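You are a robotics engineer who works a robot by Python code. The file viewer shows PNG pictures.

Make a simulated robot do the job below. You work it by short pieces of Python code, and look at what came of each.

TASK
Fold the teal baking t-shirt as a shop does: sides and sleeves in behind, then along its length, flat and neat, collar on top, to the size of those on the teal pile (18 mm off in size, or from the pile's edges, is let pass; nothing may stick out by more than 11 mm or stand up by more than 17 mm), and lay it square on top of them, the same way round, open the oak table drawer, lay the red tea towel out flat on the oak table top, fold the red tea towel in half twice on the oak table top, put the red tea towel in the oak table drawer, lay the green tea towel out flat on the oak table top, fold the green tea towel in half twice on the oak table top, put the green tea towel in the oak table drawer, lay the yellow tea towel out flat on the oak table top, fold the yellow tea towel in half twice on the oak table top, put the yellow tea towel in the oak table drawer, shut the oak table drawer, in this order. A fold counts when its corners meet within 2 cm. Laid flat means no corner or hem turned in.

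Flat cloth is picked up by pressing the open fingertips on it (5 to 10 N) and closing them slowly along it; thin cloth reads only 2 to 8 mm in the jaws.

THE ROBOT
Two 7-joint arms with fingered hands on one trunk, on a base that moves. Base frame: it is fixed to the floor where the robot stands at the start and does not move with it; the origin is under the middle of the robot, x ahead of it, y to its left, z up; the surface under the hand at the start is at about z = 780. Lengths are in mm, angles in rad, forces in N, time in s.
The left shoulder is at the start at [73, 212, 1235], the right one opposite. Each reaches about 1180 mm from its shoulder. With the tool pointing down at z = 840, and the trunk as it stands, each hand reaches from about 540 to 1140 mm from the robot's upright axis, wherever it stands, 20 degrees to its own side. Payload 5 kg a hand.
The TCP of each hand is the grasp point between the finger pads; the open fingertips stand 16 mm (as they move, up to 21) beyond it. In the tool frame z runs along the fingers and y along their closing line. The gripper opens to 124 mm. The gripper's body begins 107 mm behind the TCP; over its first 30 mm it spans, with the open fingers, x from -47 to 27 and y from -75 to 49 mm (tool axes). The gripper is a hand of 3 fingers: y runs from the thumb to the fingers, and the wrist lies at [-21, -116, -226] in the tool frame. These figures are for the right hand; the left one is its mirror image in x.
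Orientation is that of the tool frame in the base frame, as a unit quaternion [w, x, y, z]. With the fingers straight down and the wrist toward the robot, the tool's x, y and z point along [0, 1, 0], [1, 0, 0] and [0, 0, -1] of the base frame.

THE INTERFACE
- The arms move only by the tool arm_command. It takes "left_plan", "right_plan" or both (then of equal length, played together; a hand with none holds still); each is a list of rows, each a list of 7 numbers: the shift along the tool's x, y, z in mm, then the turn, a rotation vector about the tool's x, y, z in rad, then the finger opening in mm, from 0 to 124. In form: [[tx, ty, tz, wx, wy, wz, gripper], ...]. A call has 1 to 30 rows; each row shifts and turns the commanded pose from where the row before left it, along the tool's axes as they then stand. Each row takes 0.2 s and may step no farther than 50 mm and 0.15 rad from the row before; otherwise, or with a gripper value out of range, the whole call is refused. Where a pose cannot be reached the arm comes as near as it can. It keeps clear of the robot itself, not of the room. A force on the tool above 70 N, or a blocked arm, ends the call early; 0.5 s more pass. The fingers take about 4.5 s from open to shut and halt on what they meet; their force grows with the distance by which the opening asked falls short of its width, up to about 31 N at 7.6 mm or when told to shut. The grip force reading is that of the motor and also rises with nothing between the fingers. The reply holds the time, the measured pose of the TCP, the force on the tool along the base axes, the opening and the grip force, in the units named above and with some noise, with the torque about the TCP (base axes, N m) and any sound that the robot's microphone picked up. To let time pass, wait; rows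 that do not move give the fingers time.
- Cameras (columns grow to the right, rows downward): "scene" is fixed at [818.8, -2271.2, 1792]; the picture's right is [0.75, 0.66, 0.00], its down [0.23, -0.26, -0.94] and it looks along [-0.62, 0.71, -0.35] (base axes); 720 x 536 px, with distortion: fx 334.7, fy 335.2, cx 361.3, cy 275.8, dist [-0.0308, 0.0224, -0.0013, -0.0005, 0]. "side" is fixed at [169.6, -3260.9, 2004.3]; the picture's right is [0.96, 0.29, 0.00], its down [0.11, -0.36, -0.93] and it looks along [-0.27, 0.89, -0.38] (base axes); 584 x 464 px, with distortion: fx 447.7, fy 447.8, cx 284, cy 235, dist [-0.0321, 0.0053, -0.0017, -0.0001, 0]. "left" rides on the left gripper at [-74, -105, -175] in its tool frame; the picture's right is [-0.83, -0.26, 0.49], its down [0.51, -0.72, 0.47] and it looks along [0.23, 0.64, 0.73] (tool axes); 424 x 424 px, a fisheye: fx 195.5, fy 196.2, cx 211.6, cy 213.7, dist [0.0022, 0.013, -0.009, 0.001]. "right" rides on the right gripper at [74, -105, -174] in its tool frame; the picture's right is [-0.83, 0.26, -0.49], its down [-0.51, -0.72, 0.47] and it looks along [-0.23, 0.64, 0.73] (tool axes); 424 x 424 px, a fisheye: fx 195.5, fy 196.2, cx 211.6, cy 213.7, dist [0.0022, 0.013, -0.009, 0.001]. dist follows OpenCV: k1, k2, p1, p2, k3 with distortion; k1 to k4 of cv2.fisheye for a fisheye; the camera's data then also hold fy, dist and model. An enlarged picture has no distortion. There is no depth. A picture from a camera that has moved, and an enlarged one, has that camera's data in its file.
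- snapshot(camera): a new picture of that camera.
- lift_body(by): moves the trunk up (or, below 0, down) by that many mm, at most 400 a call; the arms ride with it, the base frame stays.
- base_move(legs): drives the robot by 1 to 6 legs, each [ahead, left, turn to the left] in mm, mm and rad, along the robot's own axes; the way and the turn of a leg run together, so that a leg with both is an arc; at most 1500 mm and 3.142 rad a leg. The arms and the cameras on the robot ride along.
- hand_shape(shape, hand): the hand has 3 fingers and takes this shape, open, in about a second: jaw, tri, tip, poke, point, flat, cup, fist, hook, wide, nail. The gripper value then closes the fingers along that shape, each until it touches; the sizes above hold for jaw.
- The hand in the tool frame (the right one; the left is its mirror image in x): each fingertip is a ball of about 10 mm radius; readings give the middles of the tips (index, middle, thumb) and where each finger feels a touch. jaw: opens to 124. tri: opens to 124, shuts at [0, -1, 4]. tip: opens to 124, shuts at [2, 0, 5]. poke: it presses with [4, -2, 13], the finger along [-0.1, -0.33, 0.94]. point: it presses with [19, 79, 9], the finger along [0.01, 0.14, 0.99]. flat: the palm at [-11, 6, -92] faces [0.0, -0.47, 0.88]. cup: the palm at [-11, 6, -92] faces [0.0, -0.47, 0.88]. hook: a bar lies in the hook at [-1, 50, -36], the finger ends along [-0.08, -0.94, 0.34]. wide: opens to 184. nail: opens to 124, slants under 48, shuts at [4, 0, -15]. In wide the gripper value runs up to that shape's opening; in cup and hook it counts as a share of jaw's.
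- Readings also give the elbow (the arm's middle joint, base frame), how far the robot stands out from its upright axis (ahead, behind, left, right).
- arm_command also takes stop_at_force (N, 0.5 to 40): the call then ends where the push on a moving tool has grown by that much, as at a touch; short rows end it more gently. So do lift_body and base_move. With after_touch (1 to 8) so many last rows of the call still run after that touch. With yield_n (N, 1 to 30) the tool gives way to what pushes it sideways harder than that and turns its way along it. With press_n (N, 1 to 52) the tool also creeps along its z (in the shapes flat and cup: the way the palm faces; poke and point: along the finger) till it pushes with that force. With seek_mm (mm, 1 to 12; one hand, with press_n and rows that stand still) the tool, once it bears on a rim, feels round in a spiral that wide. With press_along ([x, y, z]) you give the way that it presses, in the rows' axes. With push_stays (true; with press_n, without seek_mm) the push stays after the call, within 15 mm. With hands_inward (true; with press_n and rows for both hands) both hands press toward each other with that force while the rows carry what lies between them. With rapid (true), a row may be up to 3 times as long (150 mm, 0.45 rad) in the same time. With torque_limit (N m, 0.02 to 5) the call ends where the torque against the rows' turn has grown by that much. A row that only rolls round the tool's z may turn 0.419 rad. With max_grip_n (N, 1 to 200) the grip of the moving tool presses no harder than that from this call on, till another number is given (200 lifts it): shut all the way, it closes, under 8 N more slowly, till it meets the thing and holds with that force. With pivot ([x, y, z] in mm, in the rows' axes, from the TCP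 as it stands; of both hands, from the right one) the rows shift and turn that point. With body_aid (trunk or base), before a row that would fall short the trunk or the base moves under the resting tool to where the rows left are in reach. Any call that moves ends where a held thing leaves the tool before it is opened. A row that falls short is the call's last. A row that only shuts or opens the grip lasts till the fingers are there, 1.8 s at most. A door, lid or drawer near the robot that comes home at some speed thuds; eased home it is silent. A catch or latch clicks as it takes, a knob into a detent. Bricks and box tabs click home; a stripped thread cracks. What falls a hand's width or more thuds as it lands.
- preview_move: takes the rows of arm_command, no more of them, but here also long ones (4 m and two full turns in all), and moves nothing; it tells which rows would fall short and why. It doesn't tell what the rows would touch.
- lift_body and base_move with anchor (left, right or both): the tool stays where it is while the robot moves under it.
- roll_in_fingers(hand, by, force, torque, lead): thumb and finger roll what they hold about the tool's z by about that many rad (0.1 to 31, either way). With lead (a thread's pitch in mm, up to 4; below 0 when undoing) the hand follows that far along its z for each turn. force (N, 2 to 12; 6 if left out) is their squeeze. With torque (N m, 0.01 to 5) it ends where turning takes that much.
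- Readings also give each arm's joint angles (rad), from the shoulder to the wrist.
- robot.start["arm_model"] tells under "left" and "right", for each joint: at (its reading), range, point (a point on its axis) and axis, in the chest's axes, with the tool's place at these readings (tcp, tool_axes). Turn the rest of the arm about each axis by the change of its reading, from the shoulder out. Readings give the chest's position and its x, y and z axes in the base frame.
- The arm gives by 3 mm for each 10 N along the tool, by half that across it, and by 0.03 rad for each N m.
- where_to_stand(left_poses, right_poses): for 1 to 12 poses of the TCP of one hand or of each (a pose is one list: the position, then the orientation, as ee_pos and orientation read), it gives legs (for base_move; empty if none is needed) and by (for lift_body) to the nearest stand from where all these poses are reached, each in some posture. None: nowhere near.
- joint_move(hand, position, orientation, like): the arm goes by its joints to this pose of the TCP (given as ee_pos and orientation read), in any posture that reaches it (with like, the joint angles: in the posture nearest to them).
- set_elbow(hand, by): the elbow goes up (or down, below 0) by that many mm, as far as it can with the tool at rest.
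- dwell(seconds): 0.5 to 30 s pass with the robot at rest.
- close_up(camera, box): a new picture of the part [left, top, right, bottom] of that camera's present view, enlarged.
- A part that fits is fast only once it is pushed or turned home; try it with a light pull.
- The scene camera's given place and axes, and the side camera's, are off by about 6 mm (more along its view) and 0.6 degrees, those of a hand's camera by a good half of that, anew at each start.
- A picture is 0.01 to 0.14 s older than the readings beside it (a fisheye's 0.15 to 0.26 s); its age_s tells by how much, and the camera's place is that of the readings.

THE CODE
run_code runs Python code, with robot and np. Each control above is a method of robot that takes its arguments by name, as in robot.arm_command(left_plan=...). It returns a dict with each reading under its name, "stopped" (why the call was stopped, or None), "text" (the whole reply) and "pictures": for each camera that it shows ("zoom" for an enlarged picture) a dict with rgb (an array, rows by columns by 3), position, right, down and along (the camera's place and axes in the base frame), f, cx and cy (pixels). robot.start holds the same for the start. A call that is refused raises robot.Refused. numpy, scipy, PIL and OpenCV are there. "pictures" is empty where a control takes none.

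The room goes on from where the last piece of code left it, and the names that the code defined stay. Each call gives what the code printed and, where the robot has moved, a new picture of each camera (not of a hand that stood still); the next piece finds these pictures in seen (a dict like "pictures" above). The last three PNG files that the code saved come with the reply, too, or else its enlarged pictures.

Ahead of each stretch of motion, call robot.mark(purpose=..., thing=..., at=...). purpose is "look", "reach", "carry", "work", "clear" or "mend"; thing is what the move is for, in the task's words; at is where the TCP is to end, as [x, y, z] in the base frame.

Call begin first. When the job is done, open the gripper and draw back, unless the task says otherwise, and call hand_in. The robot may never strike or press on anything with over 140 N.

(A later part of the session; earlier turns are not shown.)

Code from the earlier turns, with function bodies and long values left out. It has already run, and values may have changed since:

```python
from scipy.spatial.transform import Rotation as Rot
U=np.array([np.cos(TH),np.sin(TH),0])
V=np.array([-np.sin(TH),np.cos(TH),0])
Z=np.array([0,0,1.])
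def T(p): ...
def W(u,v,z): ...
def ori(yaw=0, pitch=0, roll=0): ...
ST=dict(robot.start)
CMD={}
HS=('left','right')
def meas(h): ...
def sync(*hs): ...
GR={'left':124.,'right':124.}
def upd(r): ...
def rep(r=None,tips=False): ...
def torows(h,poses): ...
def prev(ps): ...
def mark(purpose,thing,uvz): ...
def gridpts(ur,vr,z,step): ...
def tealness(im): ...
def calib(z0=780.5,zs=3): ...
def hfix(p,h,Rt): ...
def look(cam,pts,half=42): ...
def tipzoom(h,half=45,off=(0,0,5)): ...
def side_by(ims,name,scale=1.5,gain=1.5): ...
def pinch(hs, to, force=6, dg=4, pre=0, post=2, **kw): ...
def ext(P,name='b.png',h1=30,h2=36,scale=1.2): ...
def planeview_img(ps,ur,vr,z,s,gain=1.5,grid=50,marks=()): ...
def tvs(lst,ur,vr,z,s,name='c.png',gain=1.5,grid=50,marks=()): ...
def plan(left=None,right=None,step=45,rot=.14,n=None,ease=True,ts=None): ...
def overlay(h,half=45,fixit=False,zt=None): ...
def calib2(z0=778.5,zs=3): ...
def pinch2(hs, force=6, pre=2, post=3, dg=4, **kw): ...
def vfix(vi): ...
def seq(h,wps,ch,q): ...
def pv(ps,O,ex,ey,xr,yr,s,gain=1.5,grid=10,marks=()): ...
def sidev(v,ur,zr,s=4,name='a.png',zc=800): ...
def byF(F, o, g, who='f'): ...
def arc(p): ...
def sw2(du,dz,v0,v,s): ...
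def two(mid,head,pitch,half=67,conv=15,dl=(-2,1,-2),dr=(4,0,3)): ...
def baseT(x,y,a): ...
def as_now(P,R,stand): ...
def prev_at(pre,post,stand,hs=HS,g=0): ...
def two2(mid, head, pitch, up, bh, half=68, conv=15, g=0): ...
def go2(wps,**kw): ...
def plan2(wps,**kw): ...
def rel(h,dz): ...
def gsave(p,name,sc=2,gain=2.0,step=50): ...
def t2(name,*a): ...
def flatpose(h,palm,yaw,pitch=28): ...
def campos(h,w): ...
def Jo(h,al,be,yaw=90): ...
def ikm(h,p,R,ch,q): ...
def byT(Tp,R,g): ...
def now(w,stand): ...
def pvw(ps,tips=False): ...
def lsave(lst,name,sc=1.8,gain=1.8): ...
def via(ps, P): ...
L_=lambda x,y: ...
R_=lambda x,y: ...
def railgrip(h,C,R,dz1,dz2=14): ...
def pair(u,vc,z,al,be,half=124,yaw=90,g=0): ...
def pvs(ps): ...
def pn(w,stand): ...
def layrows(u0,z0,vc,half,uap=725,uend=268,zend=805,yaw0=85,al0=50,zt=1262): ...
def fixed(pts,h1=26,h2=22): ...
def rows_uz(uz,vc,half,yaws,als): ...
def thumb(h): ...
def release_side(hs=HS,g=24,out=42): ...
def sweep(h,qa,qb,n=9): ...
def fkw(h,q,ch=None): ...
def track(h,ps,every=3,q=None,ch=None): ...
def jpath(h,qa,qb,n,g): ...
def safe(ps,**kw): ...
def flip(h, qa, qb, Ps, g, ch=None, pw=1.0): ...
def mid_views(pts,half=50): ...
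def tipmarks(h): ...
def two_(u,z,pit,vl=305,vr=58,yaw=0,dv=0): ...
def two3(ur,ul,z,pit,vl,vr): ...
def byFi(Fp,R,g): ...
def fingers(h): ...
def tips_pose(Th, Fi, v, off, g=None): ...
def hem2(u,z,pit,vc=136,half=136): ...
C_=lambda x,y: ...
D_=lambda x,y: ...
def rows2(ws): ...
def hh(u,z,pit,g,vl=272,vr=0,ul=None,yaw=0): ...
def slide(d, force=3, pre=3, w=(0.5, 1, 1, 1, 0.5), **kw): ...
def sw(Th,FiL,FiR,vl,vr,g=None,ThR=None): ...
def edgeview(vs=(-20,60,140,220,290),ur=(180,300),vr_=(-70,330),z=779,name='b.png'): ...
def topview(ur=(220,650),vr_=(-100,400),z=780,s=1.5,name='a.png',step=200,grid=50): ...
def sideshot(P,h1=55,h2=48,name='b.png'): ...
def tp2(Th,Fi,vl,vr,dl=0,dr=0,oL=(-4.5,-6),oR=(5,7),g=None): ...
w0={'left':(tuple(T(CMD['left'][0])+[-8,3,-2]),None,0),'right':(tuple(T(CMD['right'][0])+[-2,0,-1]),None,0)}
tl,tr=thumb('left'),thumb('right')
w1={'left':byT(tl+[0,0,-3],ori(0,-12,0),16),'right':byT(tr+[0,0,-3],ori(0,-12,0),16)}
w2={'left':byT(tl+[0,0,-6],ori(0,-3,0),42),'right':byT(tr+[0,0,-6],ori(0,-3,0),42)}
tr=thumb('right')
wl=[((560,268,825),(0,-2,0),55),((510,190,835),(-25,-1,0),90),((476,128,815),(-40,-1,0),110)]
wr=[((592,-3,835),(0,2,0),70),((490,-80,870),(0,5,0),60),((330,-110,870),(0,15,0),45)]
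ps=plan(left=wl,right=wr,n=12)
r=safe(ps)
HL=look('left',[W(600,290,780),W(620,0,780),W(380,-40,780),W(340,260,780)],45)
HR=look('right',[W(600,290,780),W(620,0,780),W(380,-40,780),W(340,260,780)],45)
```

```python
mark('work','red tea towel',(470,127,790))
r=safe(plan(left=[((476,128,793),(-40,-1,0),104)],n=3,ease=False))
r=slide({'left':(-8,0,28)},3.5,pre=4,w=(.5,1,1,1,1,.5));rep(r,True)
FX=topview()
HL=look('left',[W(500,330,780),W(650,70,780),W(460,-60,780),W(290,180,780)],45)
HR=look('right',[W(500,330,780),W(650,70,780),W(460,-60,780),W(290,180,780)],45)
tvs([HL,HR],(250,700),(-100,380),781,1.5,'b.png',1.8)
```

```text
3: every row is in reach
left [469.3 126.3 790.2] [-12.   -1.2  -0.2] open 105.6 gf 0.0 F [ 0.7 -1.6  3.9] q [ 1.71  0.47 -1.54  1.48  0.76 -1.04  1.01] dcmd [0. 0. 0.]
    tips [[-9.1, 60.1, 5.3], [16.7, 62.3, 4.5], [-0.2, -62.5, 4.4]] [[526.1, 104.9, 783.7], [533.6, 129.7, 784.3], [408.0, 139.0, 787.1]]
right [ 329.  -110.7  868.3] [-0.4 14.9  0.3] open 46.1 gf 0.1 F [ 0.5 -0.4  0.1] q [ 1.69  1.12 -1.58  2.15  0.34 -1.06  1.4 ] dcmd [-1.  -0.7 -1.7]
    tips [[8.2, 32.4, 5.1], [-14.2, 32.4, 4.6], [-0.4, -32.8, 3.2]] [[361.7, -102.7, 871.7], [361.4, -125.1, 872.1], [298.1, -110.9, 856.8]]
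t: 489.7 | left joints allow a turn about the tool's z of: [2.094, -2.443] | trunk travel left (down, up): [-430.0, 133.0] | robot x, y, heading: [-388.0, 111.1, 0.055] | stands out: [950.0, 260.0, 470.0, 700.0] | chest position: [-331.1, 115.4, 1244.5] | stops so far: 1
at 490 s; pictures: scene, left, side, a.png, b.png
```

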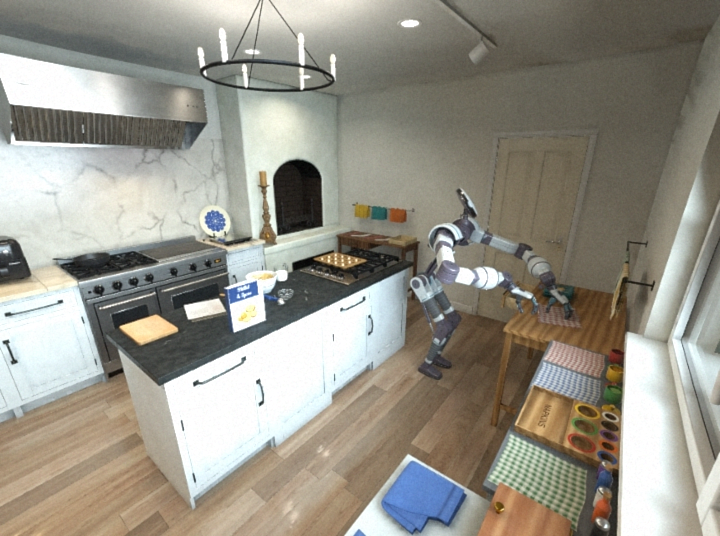

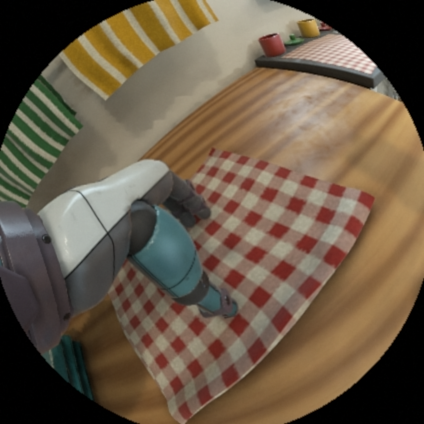

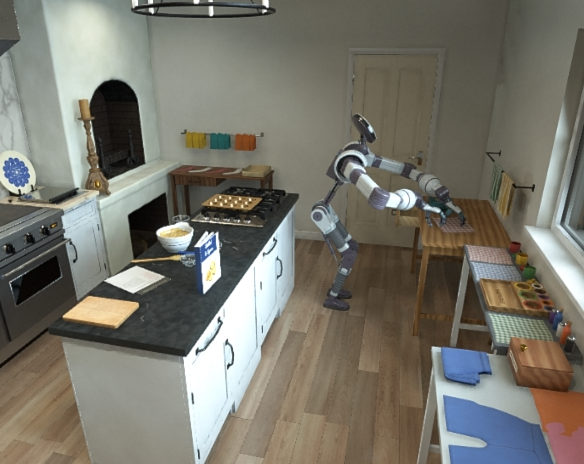

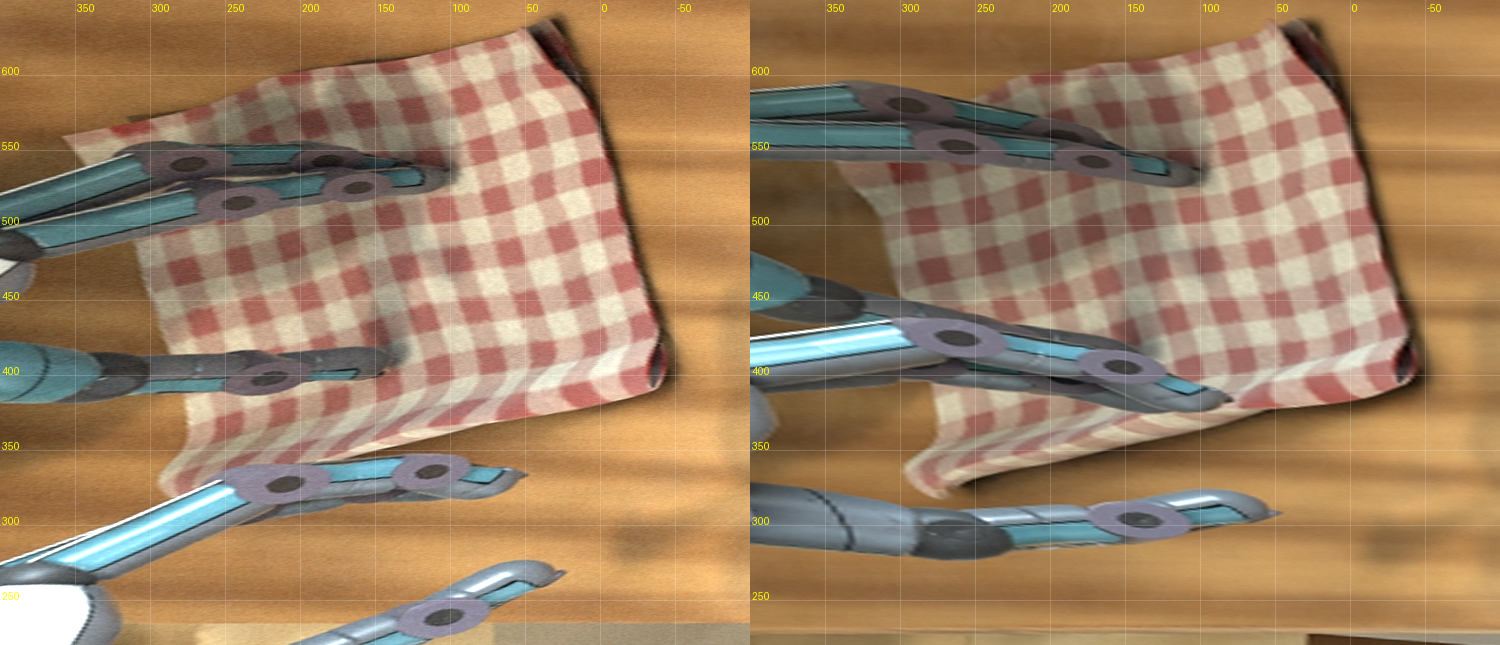

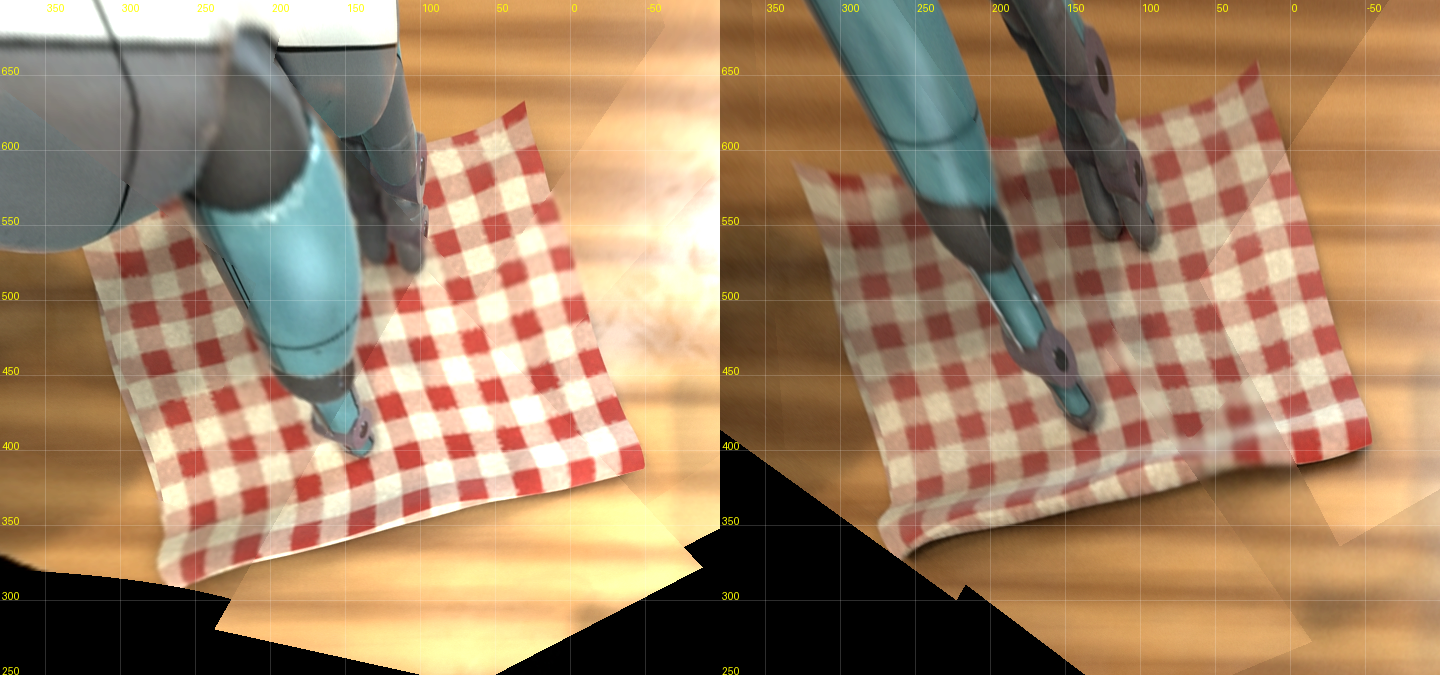

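```python
def bal(h):
    p,R=meas(h);return np.round(R.T@np.array(ST[h+'_torque']),3),np.round(R.T@np.array(ST[h+'_contact_force']),1),ST.get(h+'_touch')
print(bal('left'))
r=upd(robot.arm_command(left_plan=[[0,0,0,0,0,0,104.]][:0]+torows('left',[(CMD['left'][0],ori(-12,.6,0),104)])+[[0,0,0,0,0,0,104.]]*3,press_n=6));sync('left');rep(r,True);print(bal('left'))
```

```text
(array([-0.306,  0.118,  0.058]), array([-1.5,  0.9, -3.9]), [None, [19.0, 18.3, 15.5], None])
left [469.1 127.2 788.4] [-12.    0.6   0.1] open 102.2 gf 0.0 F [ 0.2 -0.1  4.5] q [ 1.7   0.48 -1.54  1.5   0.71 -1.03  1.03] dcmd [0. 0. 0.]
    tips [[-9.1, 60.1, 5.3], [16.5, 61.1, 4.6], [-0.3, -63.6, 3.2]] [[526.1, 105.8, 783.7], [532.4, 130.6, 784.4], [406.9, 140.1, 784.6]]
right [ 328.9 -110.5  868.3] [-0.4 14.9  0.3] open 46.1 gf 0.0 F [ 0.5 -0.5  0.1] q [ 1.69  1.12 -1.58  2.15  0.34 -1.06  1.4 ] dcmd [-1.1 -0.5 -1.7]
    tips [[8.2, 32.4, 5.1], [-14.2, 32.4, 4.6], [-0.4, -32.8, 3.2]] [[361.6, -102.5, 871.7], [361.3, -124.9, 872.1], [298.0, -110.7, 856.8]]
t: 491.0 | left_mean force: [0.74, -0.95, 4.45] | right_mean force: [0.5, -0.45, 0.05] | left joints allow a turn about the tool's z of: [2.269, -2.443] | trunk travel left (down, up): [-430.0, 133.0] | robot x, y, heading: [-388.0, 111.1, 0.055] | stands out: [950.0, 260.0, 480.0, 700.0] | chest position: [-331.1, 115.5, 1244.5] | stops so far: 1
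(array([-0.134,  0.113, -0.099]), array([-0.1,  0.3, -4.5]), [None, [19.0, 18.3, 15.5], None])
at 491 s; pictures: scene, left, side
```

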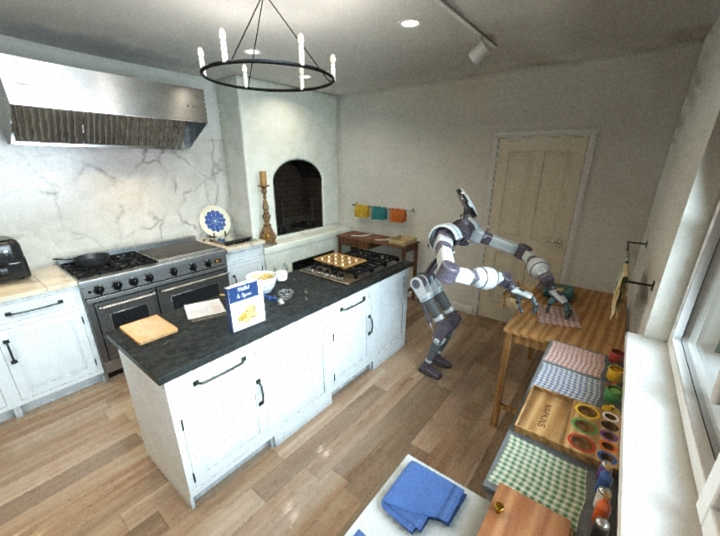

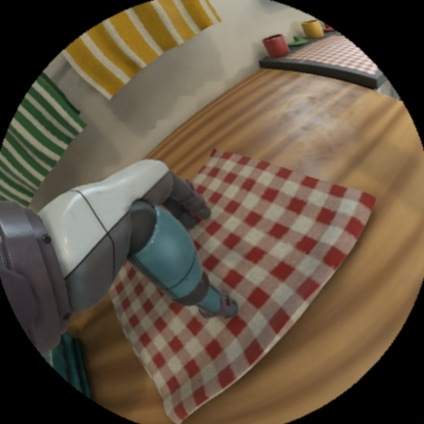

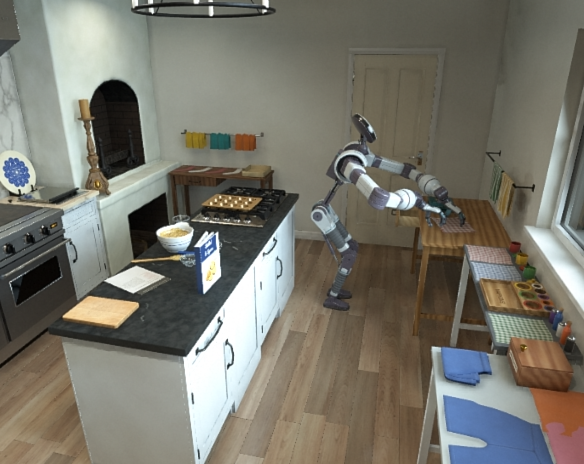

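```python
mark('work','red tea towel',(445,135,789))
CMD['left']=(CMD['left'][0],CMD['left'][1])
r=slide({'left':(-25,8,40)},7,pre=1,w=(.5,1,1,1,1,1,.6));rep(r,True);print(bal('left'))
FX=topview()
HL=look('left',[W(400,330,780),W(620,170,780),W(520,-40,780),W(270,100,780)],45)
HR=look('right',[W(400,330,780),W(620,170,780),W(520,-40,780),W(270,100,780)],45)
tvs([HL,HR],(220,680),(-100,380),781,1.5,'b.png',1.8)
```

```text
left [444.4 135.3 789.5] [27.7  0.2  0.3] open 100.0 gf 1.9 F [1.4 1.  8.5] q [ 1.63  0.37 -1.44  1.51  0.53 -1.56  1.64] dcmd [0. 0. 0.]
    tips [[-9.3, 56.0, 5.3], [15.6, 58.9, 5.9], [2.3, -55.5, 4.0]] [[498.3, 153.1, 784.4], [489.3, 176.5, 783.9], [394.2, 111.5, 785.3]]
right [ 328.8 -110.5  868.5] [-0.3 14.9  0.2] open 46.1 gf 0.1 F [ 0.4 -0.4  0.1] q [ 1.69  1.12 -1.58  2.15  0.34 -1.06  1.4 ] dcmd [-1.2 -0.5 -1.5]
    tips [[8.2, 32.4, 5.1], [-14.2, 32.4, 4.6], [-0.4, -32.8, 3.2]] [[361.5, -102.5, 871.9], [361.2, -124.9, 872.3], [297.9, -110.7, 857.0]]
t: 493.1 | left joints allow a turn about the tool's z of: [4.014, -1.745] | trunk travel left (down, up): [-430.0, 133.0] | robot x, y, heading: [-388.0, 111.1, 0.055] | stands out: [910.0, 260.0, 430.0, 700.0] | chest position: [-331.4, 115.4, 1244.5] | stops so far: 1
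(array([0.109, 0.089, 0.121]), array([ 0.3,  1.7, -8.5]), [None, [19.0, 18.3, 15.5], None])
at 493 s; pictures: scene, left, side, a.png, b.png
```

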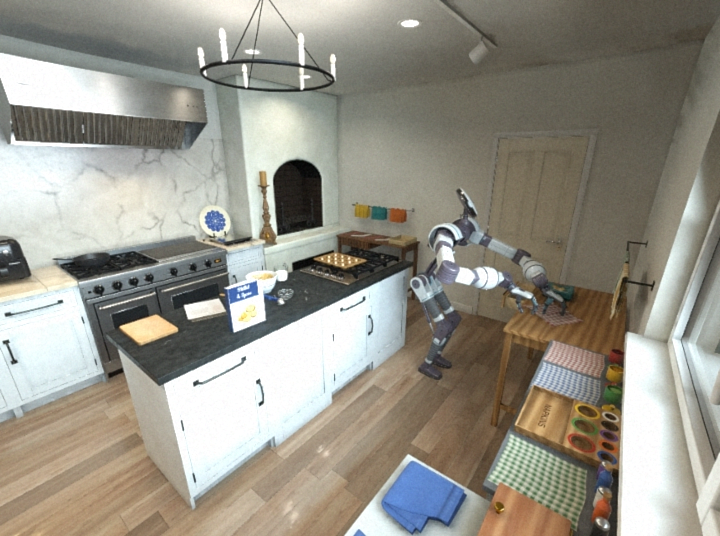

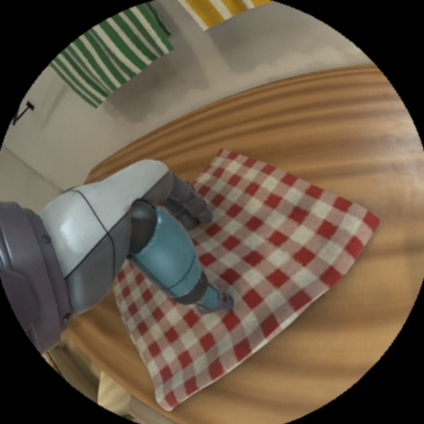

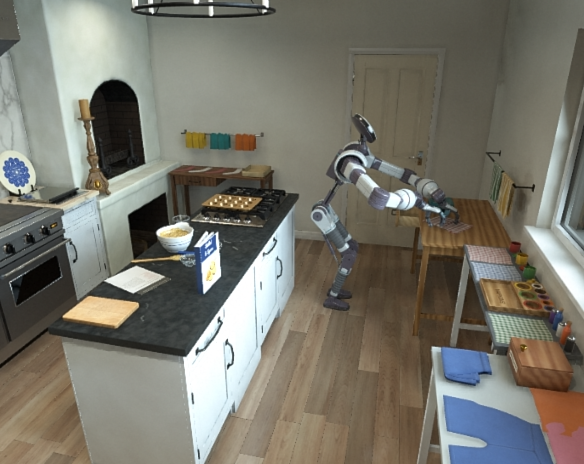

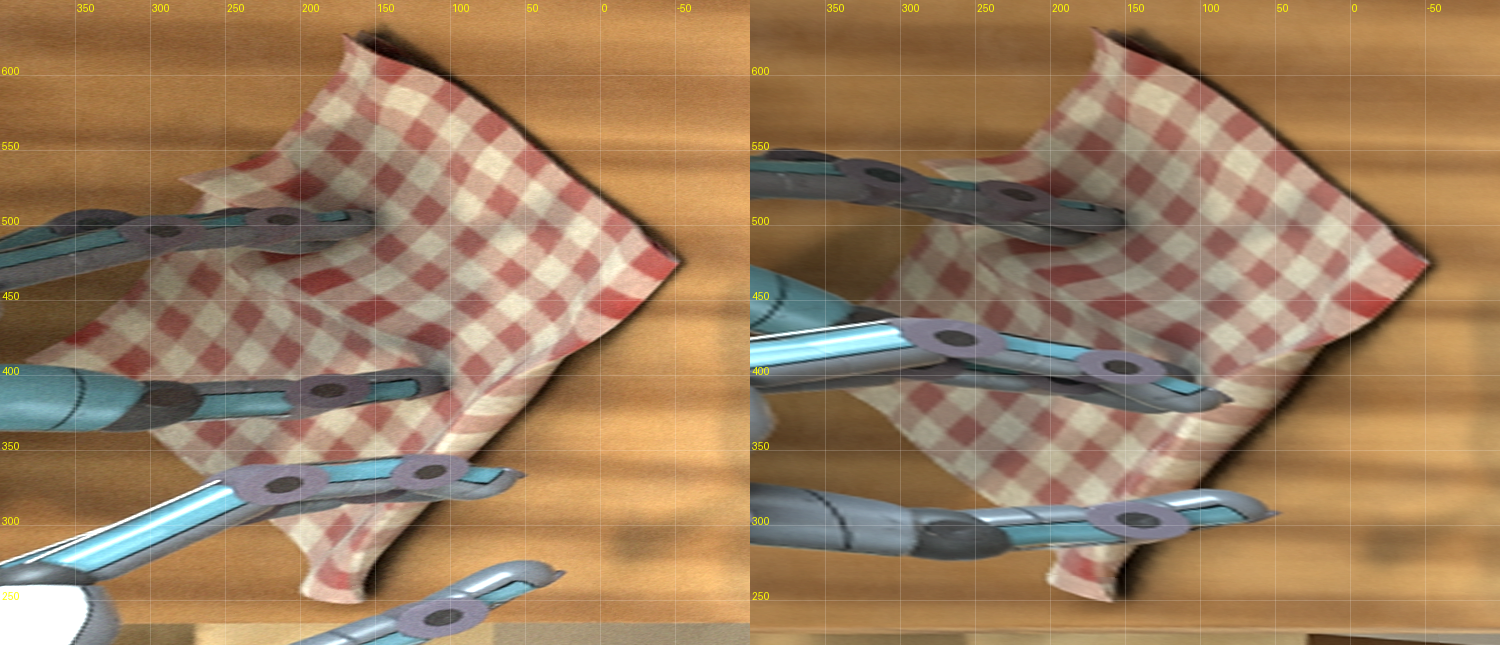

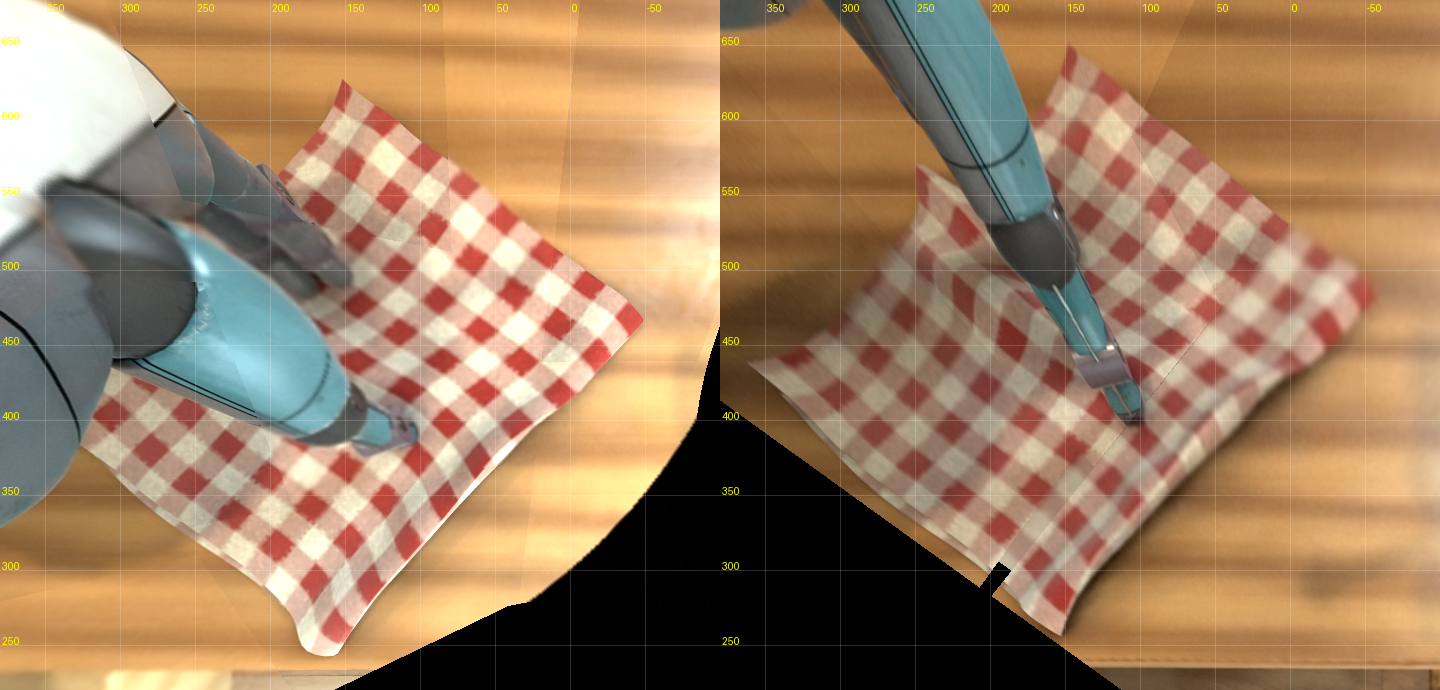

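```python
def sliderows(h,du,dv,dy,w,pre=1,g=None,rw=None):
    w=np.array(w,float)/sum(w);p,R=CMD[h];g0=GR[h];g=g0 if g is None else g;ps=[(p,R,g0)]*pre
    rw=np.cumsum(w) if rw is None else rw
    for i,s in enumerate(np.cumsum(w)): ps.append((p+s*(du*U+dv*V),Rot.from_rotvec([0,0,np.radians(dy*rw[i])]).as_matrix()@R,g0+(g-g0)*min(1,(i+1)/3)))
    return ps
ps={'left':sliderows('left',-53,-5,38,(.5,1,1,1,1,1,1,.6),g=116)}
s=pvs(ps);print(s)
if 'every row' in s:
    mark('work','red tea towel',(391,130,789))
    r=upd(robot.arm_command(left_plan=torows('left',ps['left']),press_n=5));GR['left']=116;sync('left');rep(r,True);print(bal('left'))
FX=topview((180,620))
HL=look('left',[W(230,280,780),W(520,280,780),W(520,20,780),W(230,20,780)],45)
HR=look('right',[W(230,280,780),W(520,280,780),W(520,20,780),W(230,20,780)],45)
tvs([HL,HR],(180,620),(-50,380),781,1.6,'b.png',1.8)
```

```text
9: every row is in reach
left [391.7 130.5 788.9] [65.8  0.9  0.1] open 118.1 gf 8.4 F [ 0.3 -0.8  8.2] q [ 1.53  0.22 -1.32  1.44  0.52 -2.03  2.15] dcmd [0. 0. 0.]
    tips [[-8.9, 67.8, 5.1], [14.8, 70.9, 5.1], [-0.1, -67.4, 2.7]] [[427.6, 188.8, 784.9], [407.3, 201.3, 785.0], [364.2, 69.1, 785.1]]
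right [ 328.8 -110.5  868.5] [-0.3 14.9  0.2] open 46.1 gf 0.1 F [ 0.5 -0.5  0.2] q [ 1.69  1.12 -1.58  2.15  0.34 -1.06  1.4 ] dcmd [-1.2 -0.5 -1.5]
    tips [[8.2, 32.4, 5.1], [-14.2, 32.4, 4.6], [-0.4, -32.8, 3.2]] [[361.5, -102.5, 871.9], [361.2, -124.9, 872.3], [297.9, -110.7, 857.0]]
t: 495.5 | left joints allow a turn about the tool's z of: [4.887, -0.873] | trunk travel left (down, up): [-430.0, 133.0] | robot x, y, heading: [-388.0, 111.1, 0.055] | stands out: [820.0, 260.0, 370.0, 700.0] | chest position: [-331.4, 115.5, 1244.5] | stops so far: 1
(array([-0.192,  0.029,  0.08 ]), array([-0.6, -0.5, -8.2]), [None, [19.0, 18.3, 15.5], None])
at 496 s; pictures: scene, left, side, a.png, b.png
```

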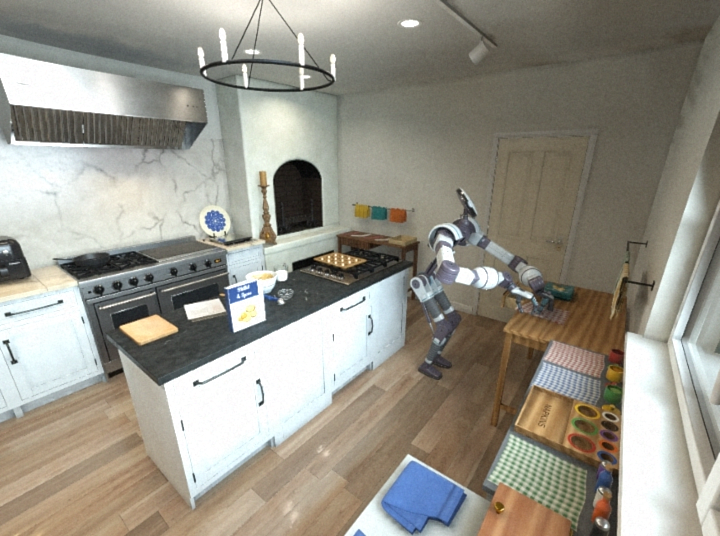

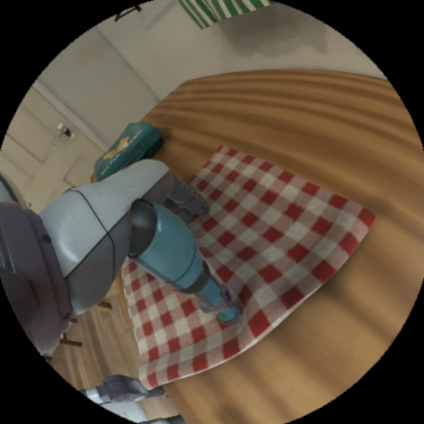

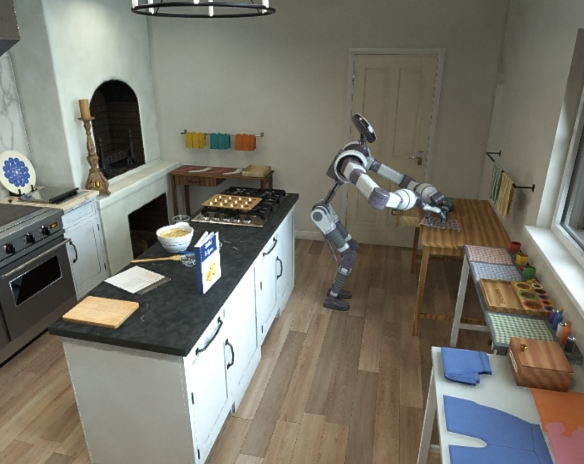

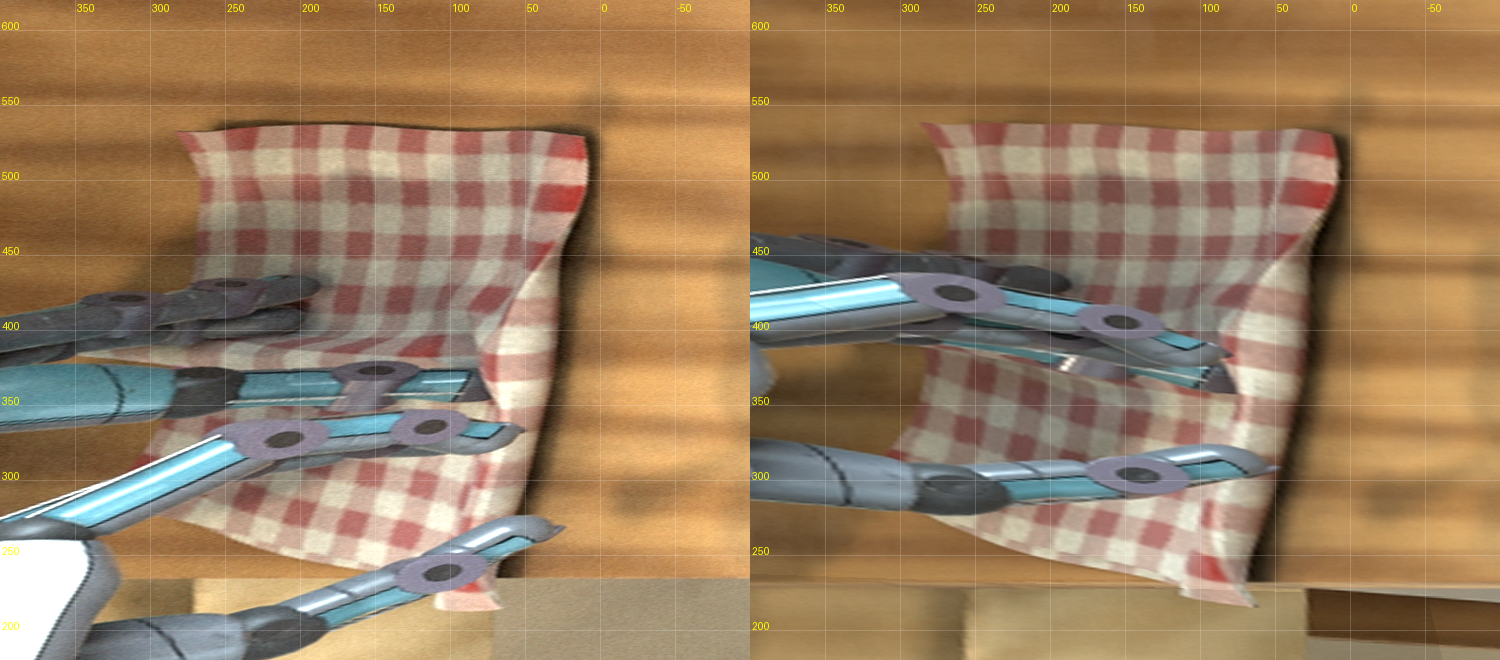

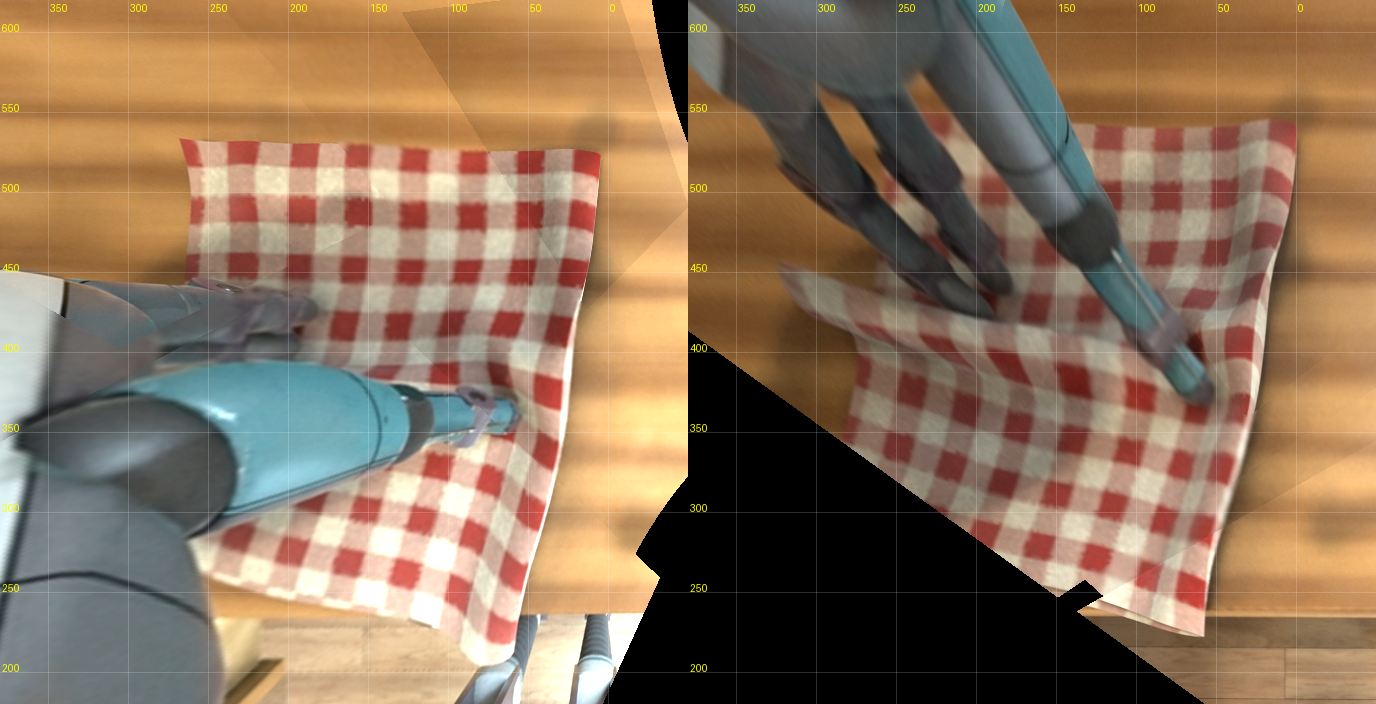

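```python
mark('reach','red tea towel',(262,280,795))
wl=[((391,132,835),(62,0,0),116),((350,210,855),(30,6,0),90),((275,275,830),(4,14,0),70)]
wr=[((300,-70,865),(0,20,0),42),((262,-20,850),(0,28,0),40)]
ps=plan(left=wl,right=wr,n=12);track('left',ps['left'],4)
r=safe(ps);rep(r,True)
FX=topview((180,620))
HL=look('left',[W(270,280,780),W(520,280,780),W(520,20,780),W(230,60,780),W(400,200,780)],55)
HR=look('right',[W(270,280,780),W(520,280,780),W(520,20,780),W(230,60,780),W(400,200,780)],55)
tvs([HL,HR],(180,620),(-50,380),781,1.6,'b.png',1.8)
```

```text
l [380. 157. 849.] [48.  3. -0.] [ 1.75  0.39 -1.54  1.7   0.68 -1.88  2.06] 0 [ 130.  500. 1100.]
    l [334. 228. 853.] [23.  8. -0.] [ 1.81  0.67 -1.68  2.03  0.51 -1.62  1.84] 0 [  80.  610. 1140.]
    l [275. 275. 830.] [ 4. 14.  0.] [ 1.74  0.91 -1.77  2.23  0.23 -1.35  1.68] 0 [   0.  700. 1130.]
12: every row is in reach
left [273.1 274.3 826.3] [ 4.6 13.7 -0.4] open 63.8 gf 0.1 F [-0.3  0.1 -0.4] q [ 1.79  0.9  -1.83  2.23  0.23 -1.35  1.73] dcmd [-1.9 -0.7 -3.7]
    tips [[-7.9, 41.3, 5.3], [15.1, 43.2, 5.3], [-0.3, -39.6, 4.5]] [[315.0, 269.7, 831.0], [315.0, 292.8, 831.3], [235.9, 271.0, 812.5]]
right [261.9 -20.6 849.1] [-0.4 27.6  0.5] open 41.8 gf 0.1 F [ 0.4 -0.8  0.3] q [ 1.52  1.   -1.63  2.32 -0.15 -1.32  1.65] dcmd [-0.1 -0.6 -0.9]
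    tips [[8.2, 30.0, 4.8], [-14.6, 30.5, 4.4], [0.1, -30.5, 2.3]] [[290.8, -12.5, 858.8], [291.0, -35.3, 859.2], [236.0, -20.3, 832.9]]
t: 498.4 | left joints allow a turn about the tool's z of: [1.396, -1.396] | right joints allow a turn about the tool's z of: [0.873, -1.571] | trunk travel left (down, up): [-430.0, 133.0] | robot x, y, heading: [-388.0, 111.1, 0.055] | stands out: [730.0, 260.0, 650.0, 670.0] | chest position: [-331.1, 115.5, 1245.1] | stops so far: 1
at 498 s; pictures: scene, right, left, side, a.png, b.png
```

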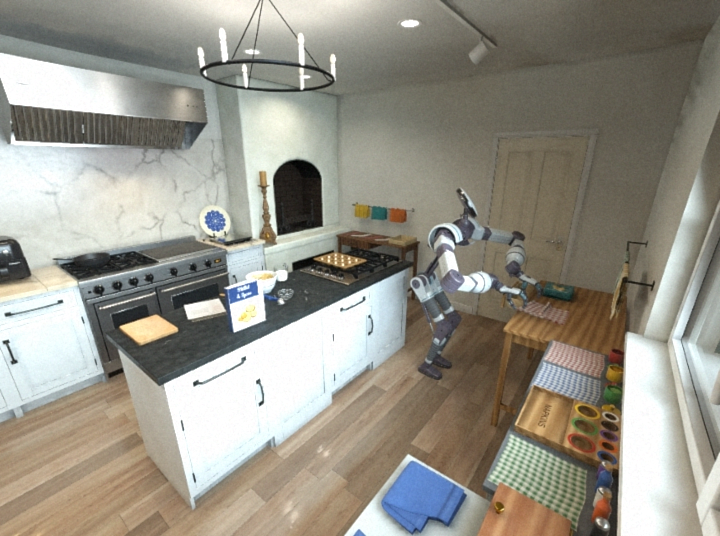

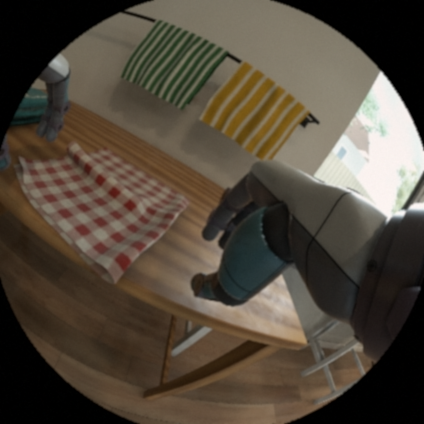

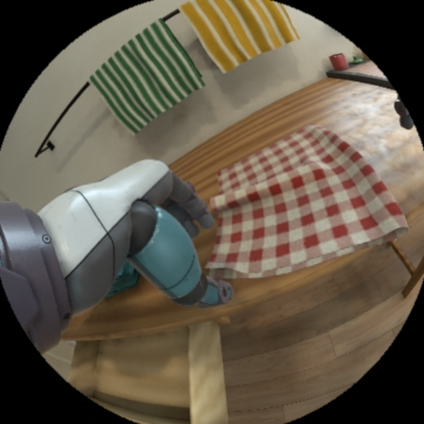

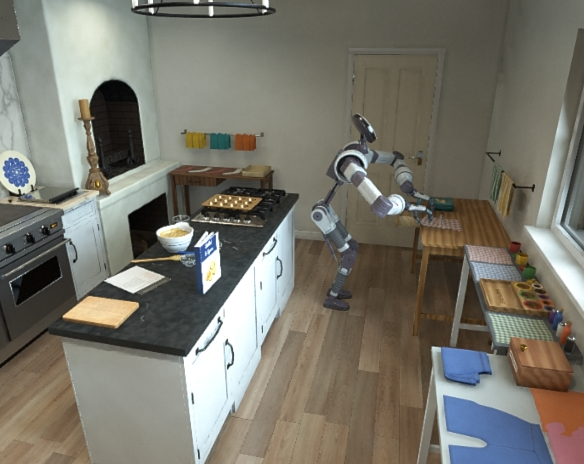

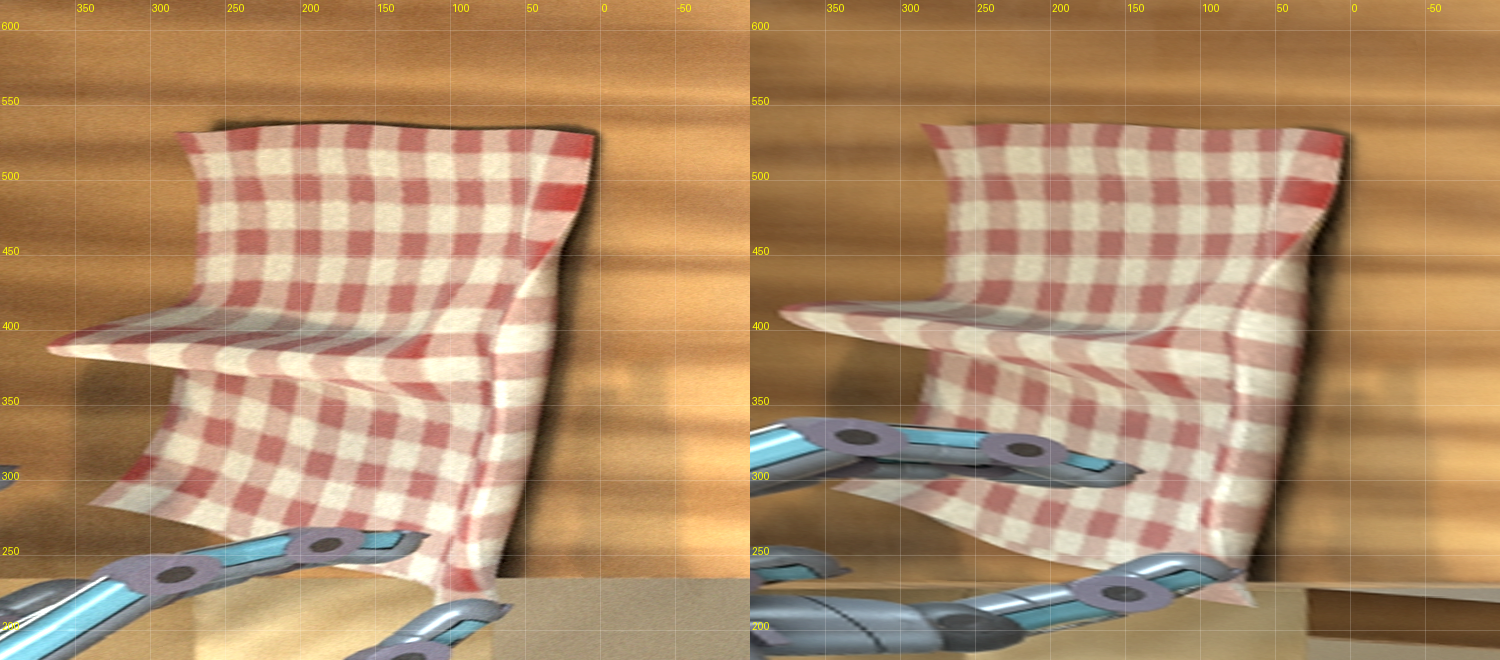

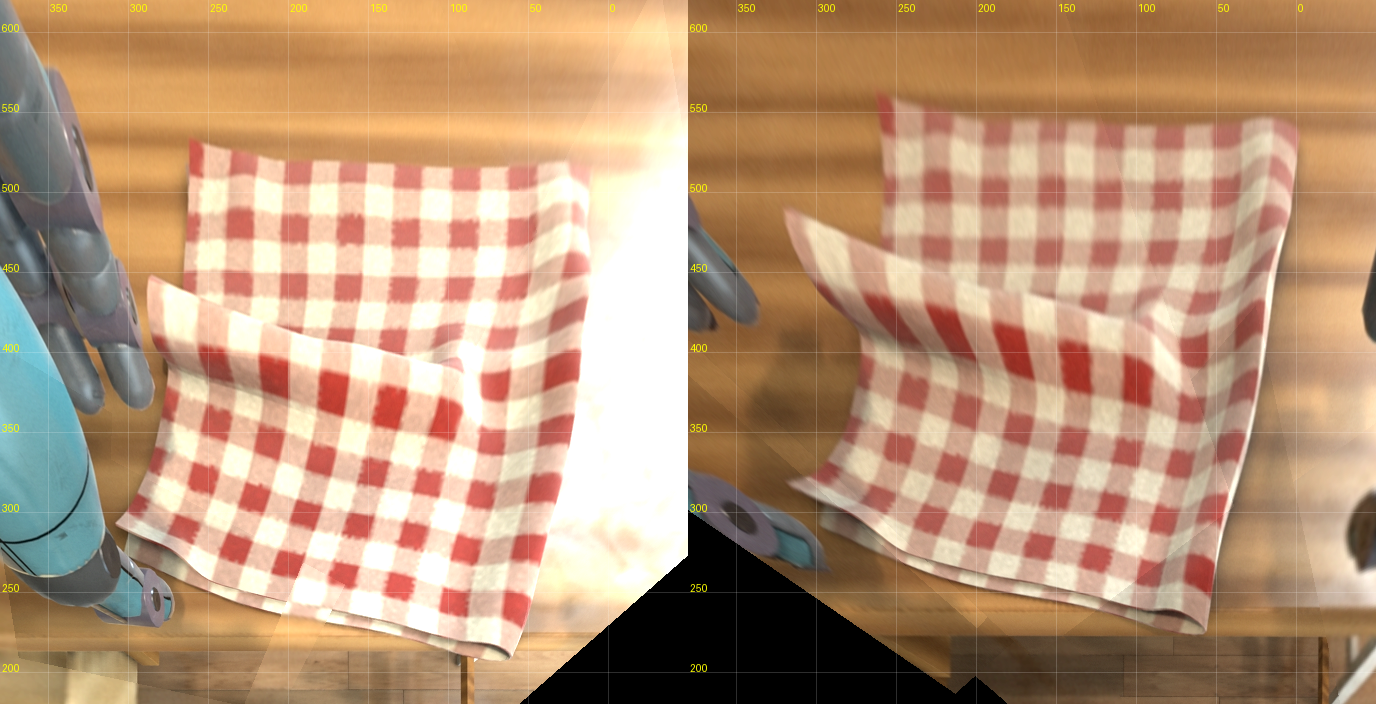

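```python
def fpose(h,Fi,Th,yaw=0,g=None,off=None):
    # Fi: true finger centre (u,v,z); Th: true thumb (u,z)
    off=np.array(off if off is not None else OFF[h]);d=np.array([(Fi[0]-Th[0])/np.cos(np.radians(yaw)),Fi[2]-Th[1]]);L=np.linalg.norm(d);pit=np.degrees(np.arctan2(d[1],d[0]))
    R=ori(yaw,pit,0);y=T(R[:,1]);z=T(R[:,2]);m=np.array(Fi,float)+off-y*L/2-4.2*z
    return (tuple(m),R,max(0,L-20.5) if g is None else g)
OFF={'left':np.array([-4.5,3,-5.5]),'right':np.array([5,-2,5.5])}
mark('reach','red tea towel',(255,280,778))
ps=plan(left=[fpose('left',(299,268,812),(214,785),-10),fpose('left',(299,268,797),(214,769),-13),fpose('left',(299,268,788),(215,761),-13)],n=7)
r=safe(ps);rep(None,True)
side_by([tipzoom('left',80),tipzoom('right',80)],'c.png',1.5,1.8)
```

```text
7: every row is in reach
left [249.6 279.3 775.8] [-12.8  18.7  -0.2] open 70.7 gf 0.0 F [-2.7 -0.3 13.7] q [ 1.7   1.   -1.91  2.21 -0.07 -1.01  1.66] dcmd [-1.7 -1.7  2.8]
    tips [[-8.3, 44.1, 5.4], [15.2, 45.2, 4.5], [0.2, -46.2, 3.9]] [[290.1, 261.6, 784.9], [296.1, 284.3, 786.0], [208.1, 288.9, 757.3]]
right [260.4 -20.3 849.2] [-0.4 27.6  0.5] open 41.8 gf 0.1 F [ 0.4 -0.2  0.2] q [ 1.51  1.   -1.63  2.32 -0.15 -1.32  1.65] dcmd [-1.6 -0.3 -0.8]
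    tips [[8.2, 30.0, 4.8], [-14.6, 30.5, 4.4], [0.1, -30.5, 2.3]] [[289.2, -12.2, 858.9], [289.4, -35.0, 859.3], [234.4, -20.0, 833.0]]
at 500 s; pictures: scene, left, side, c.png
```

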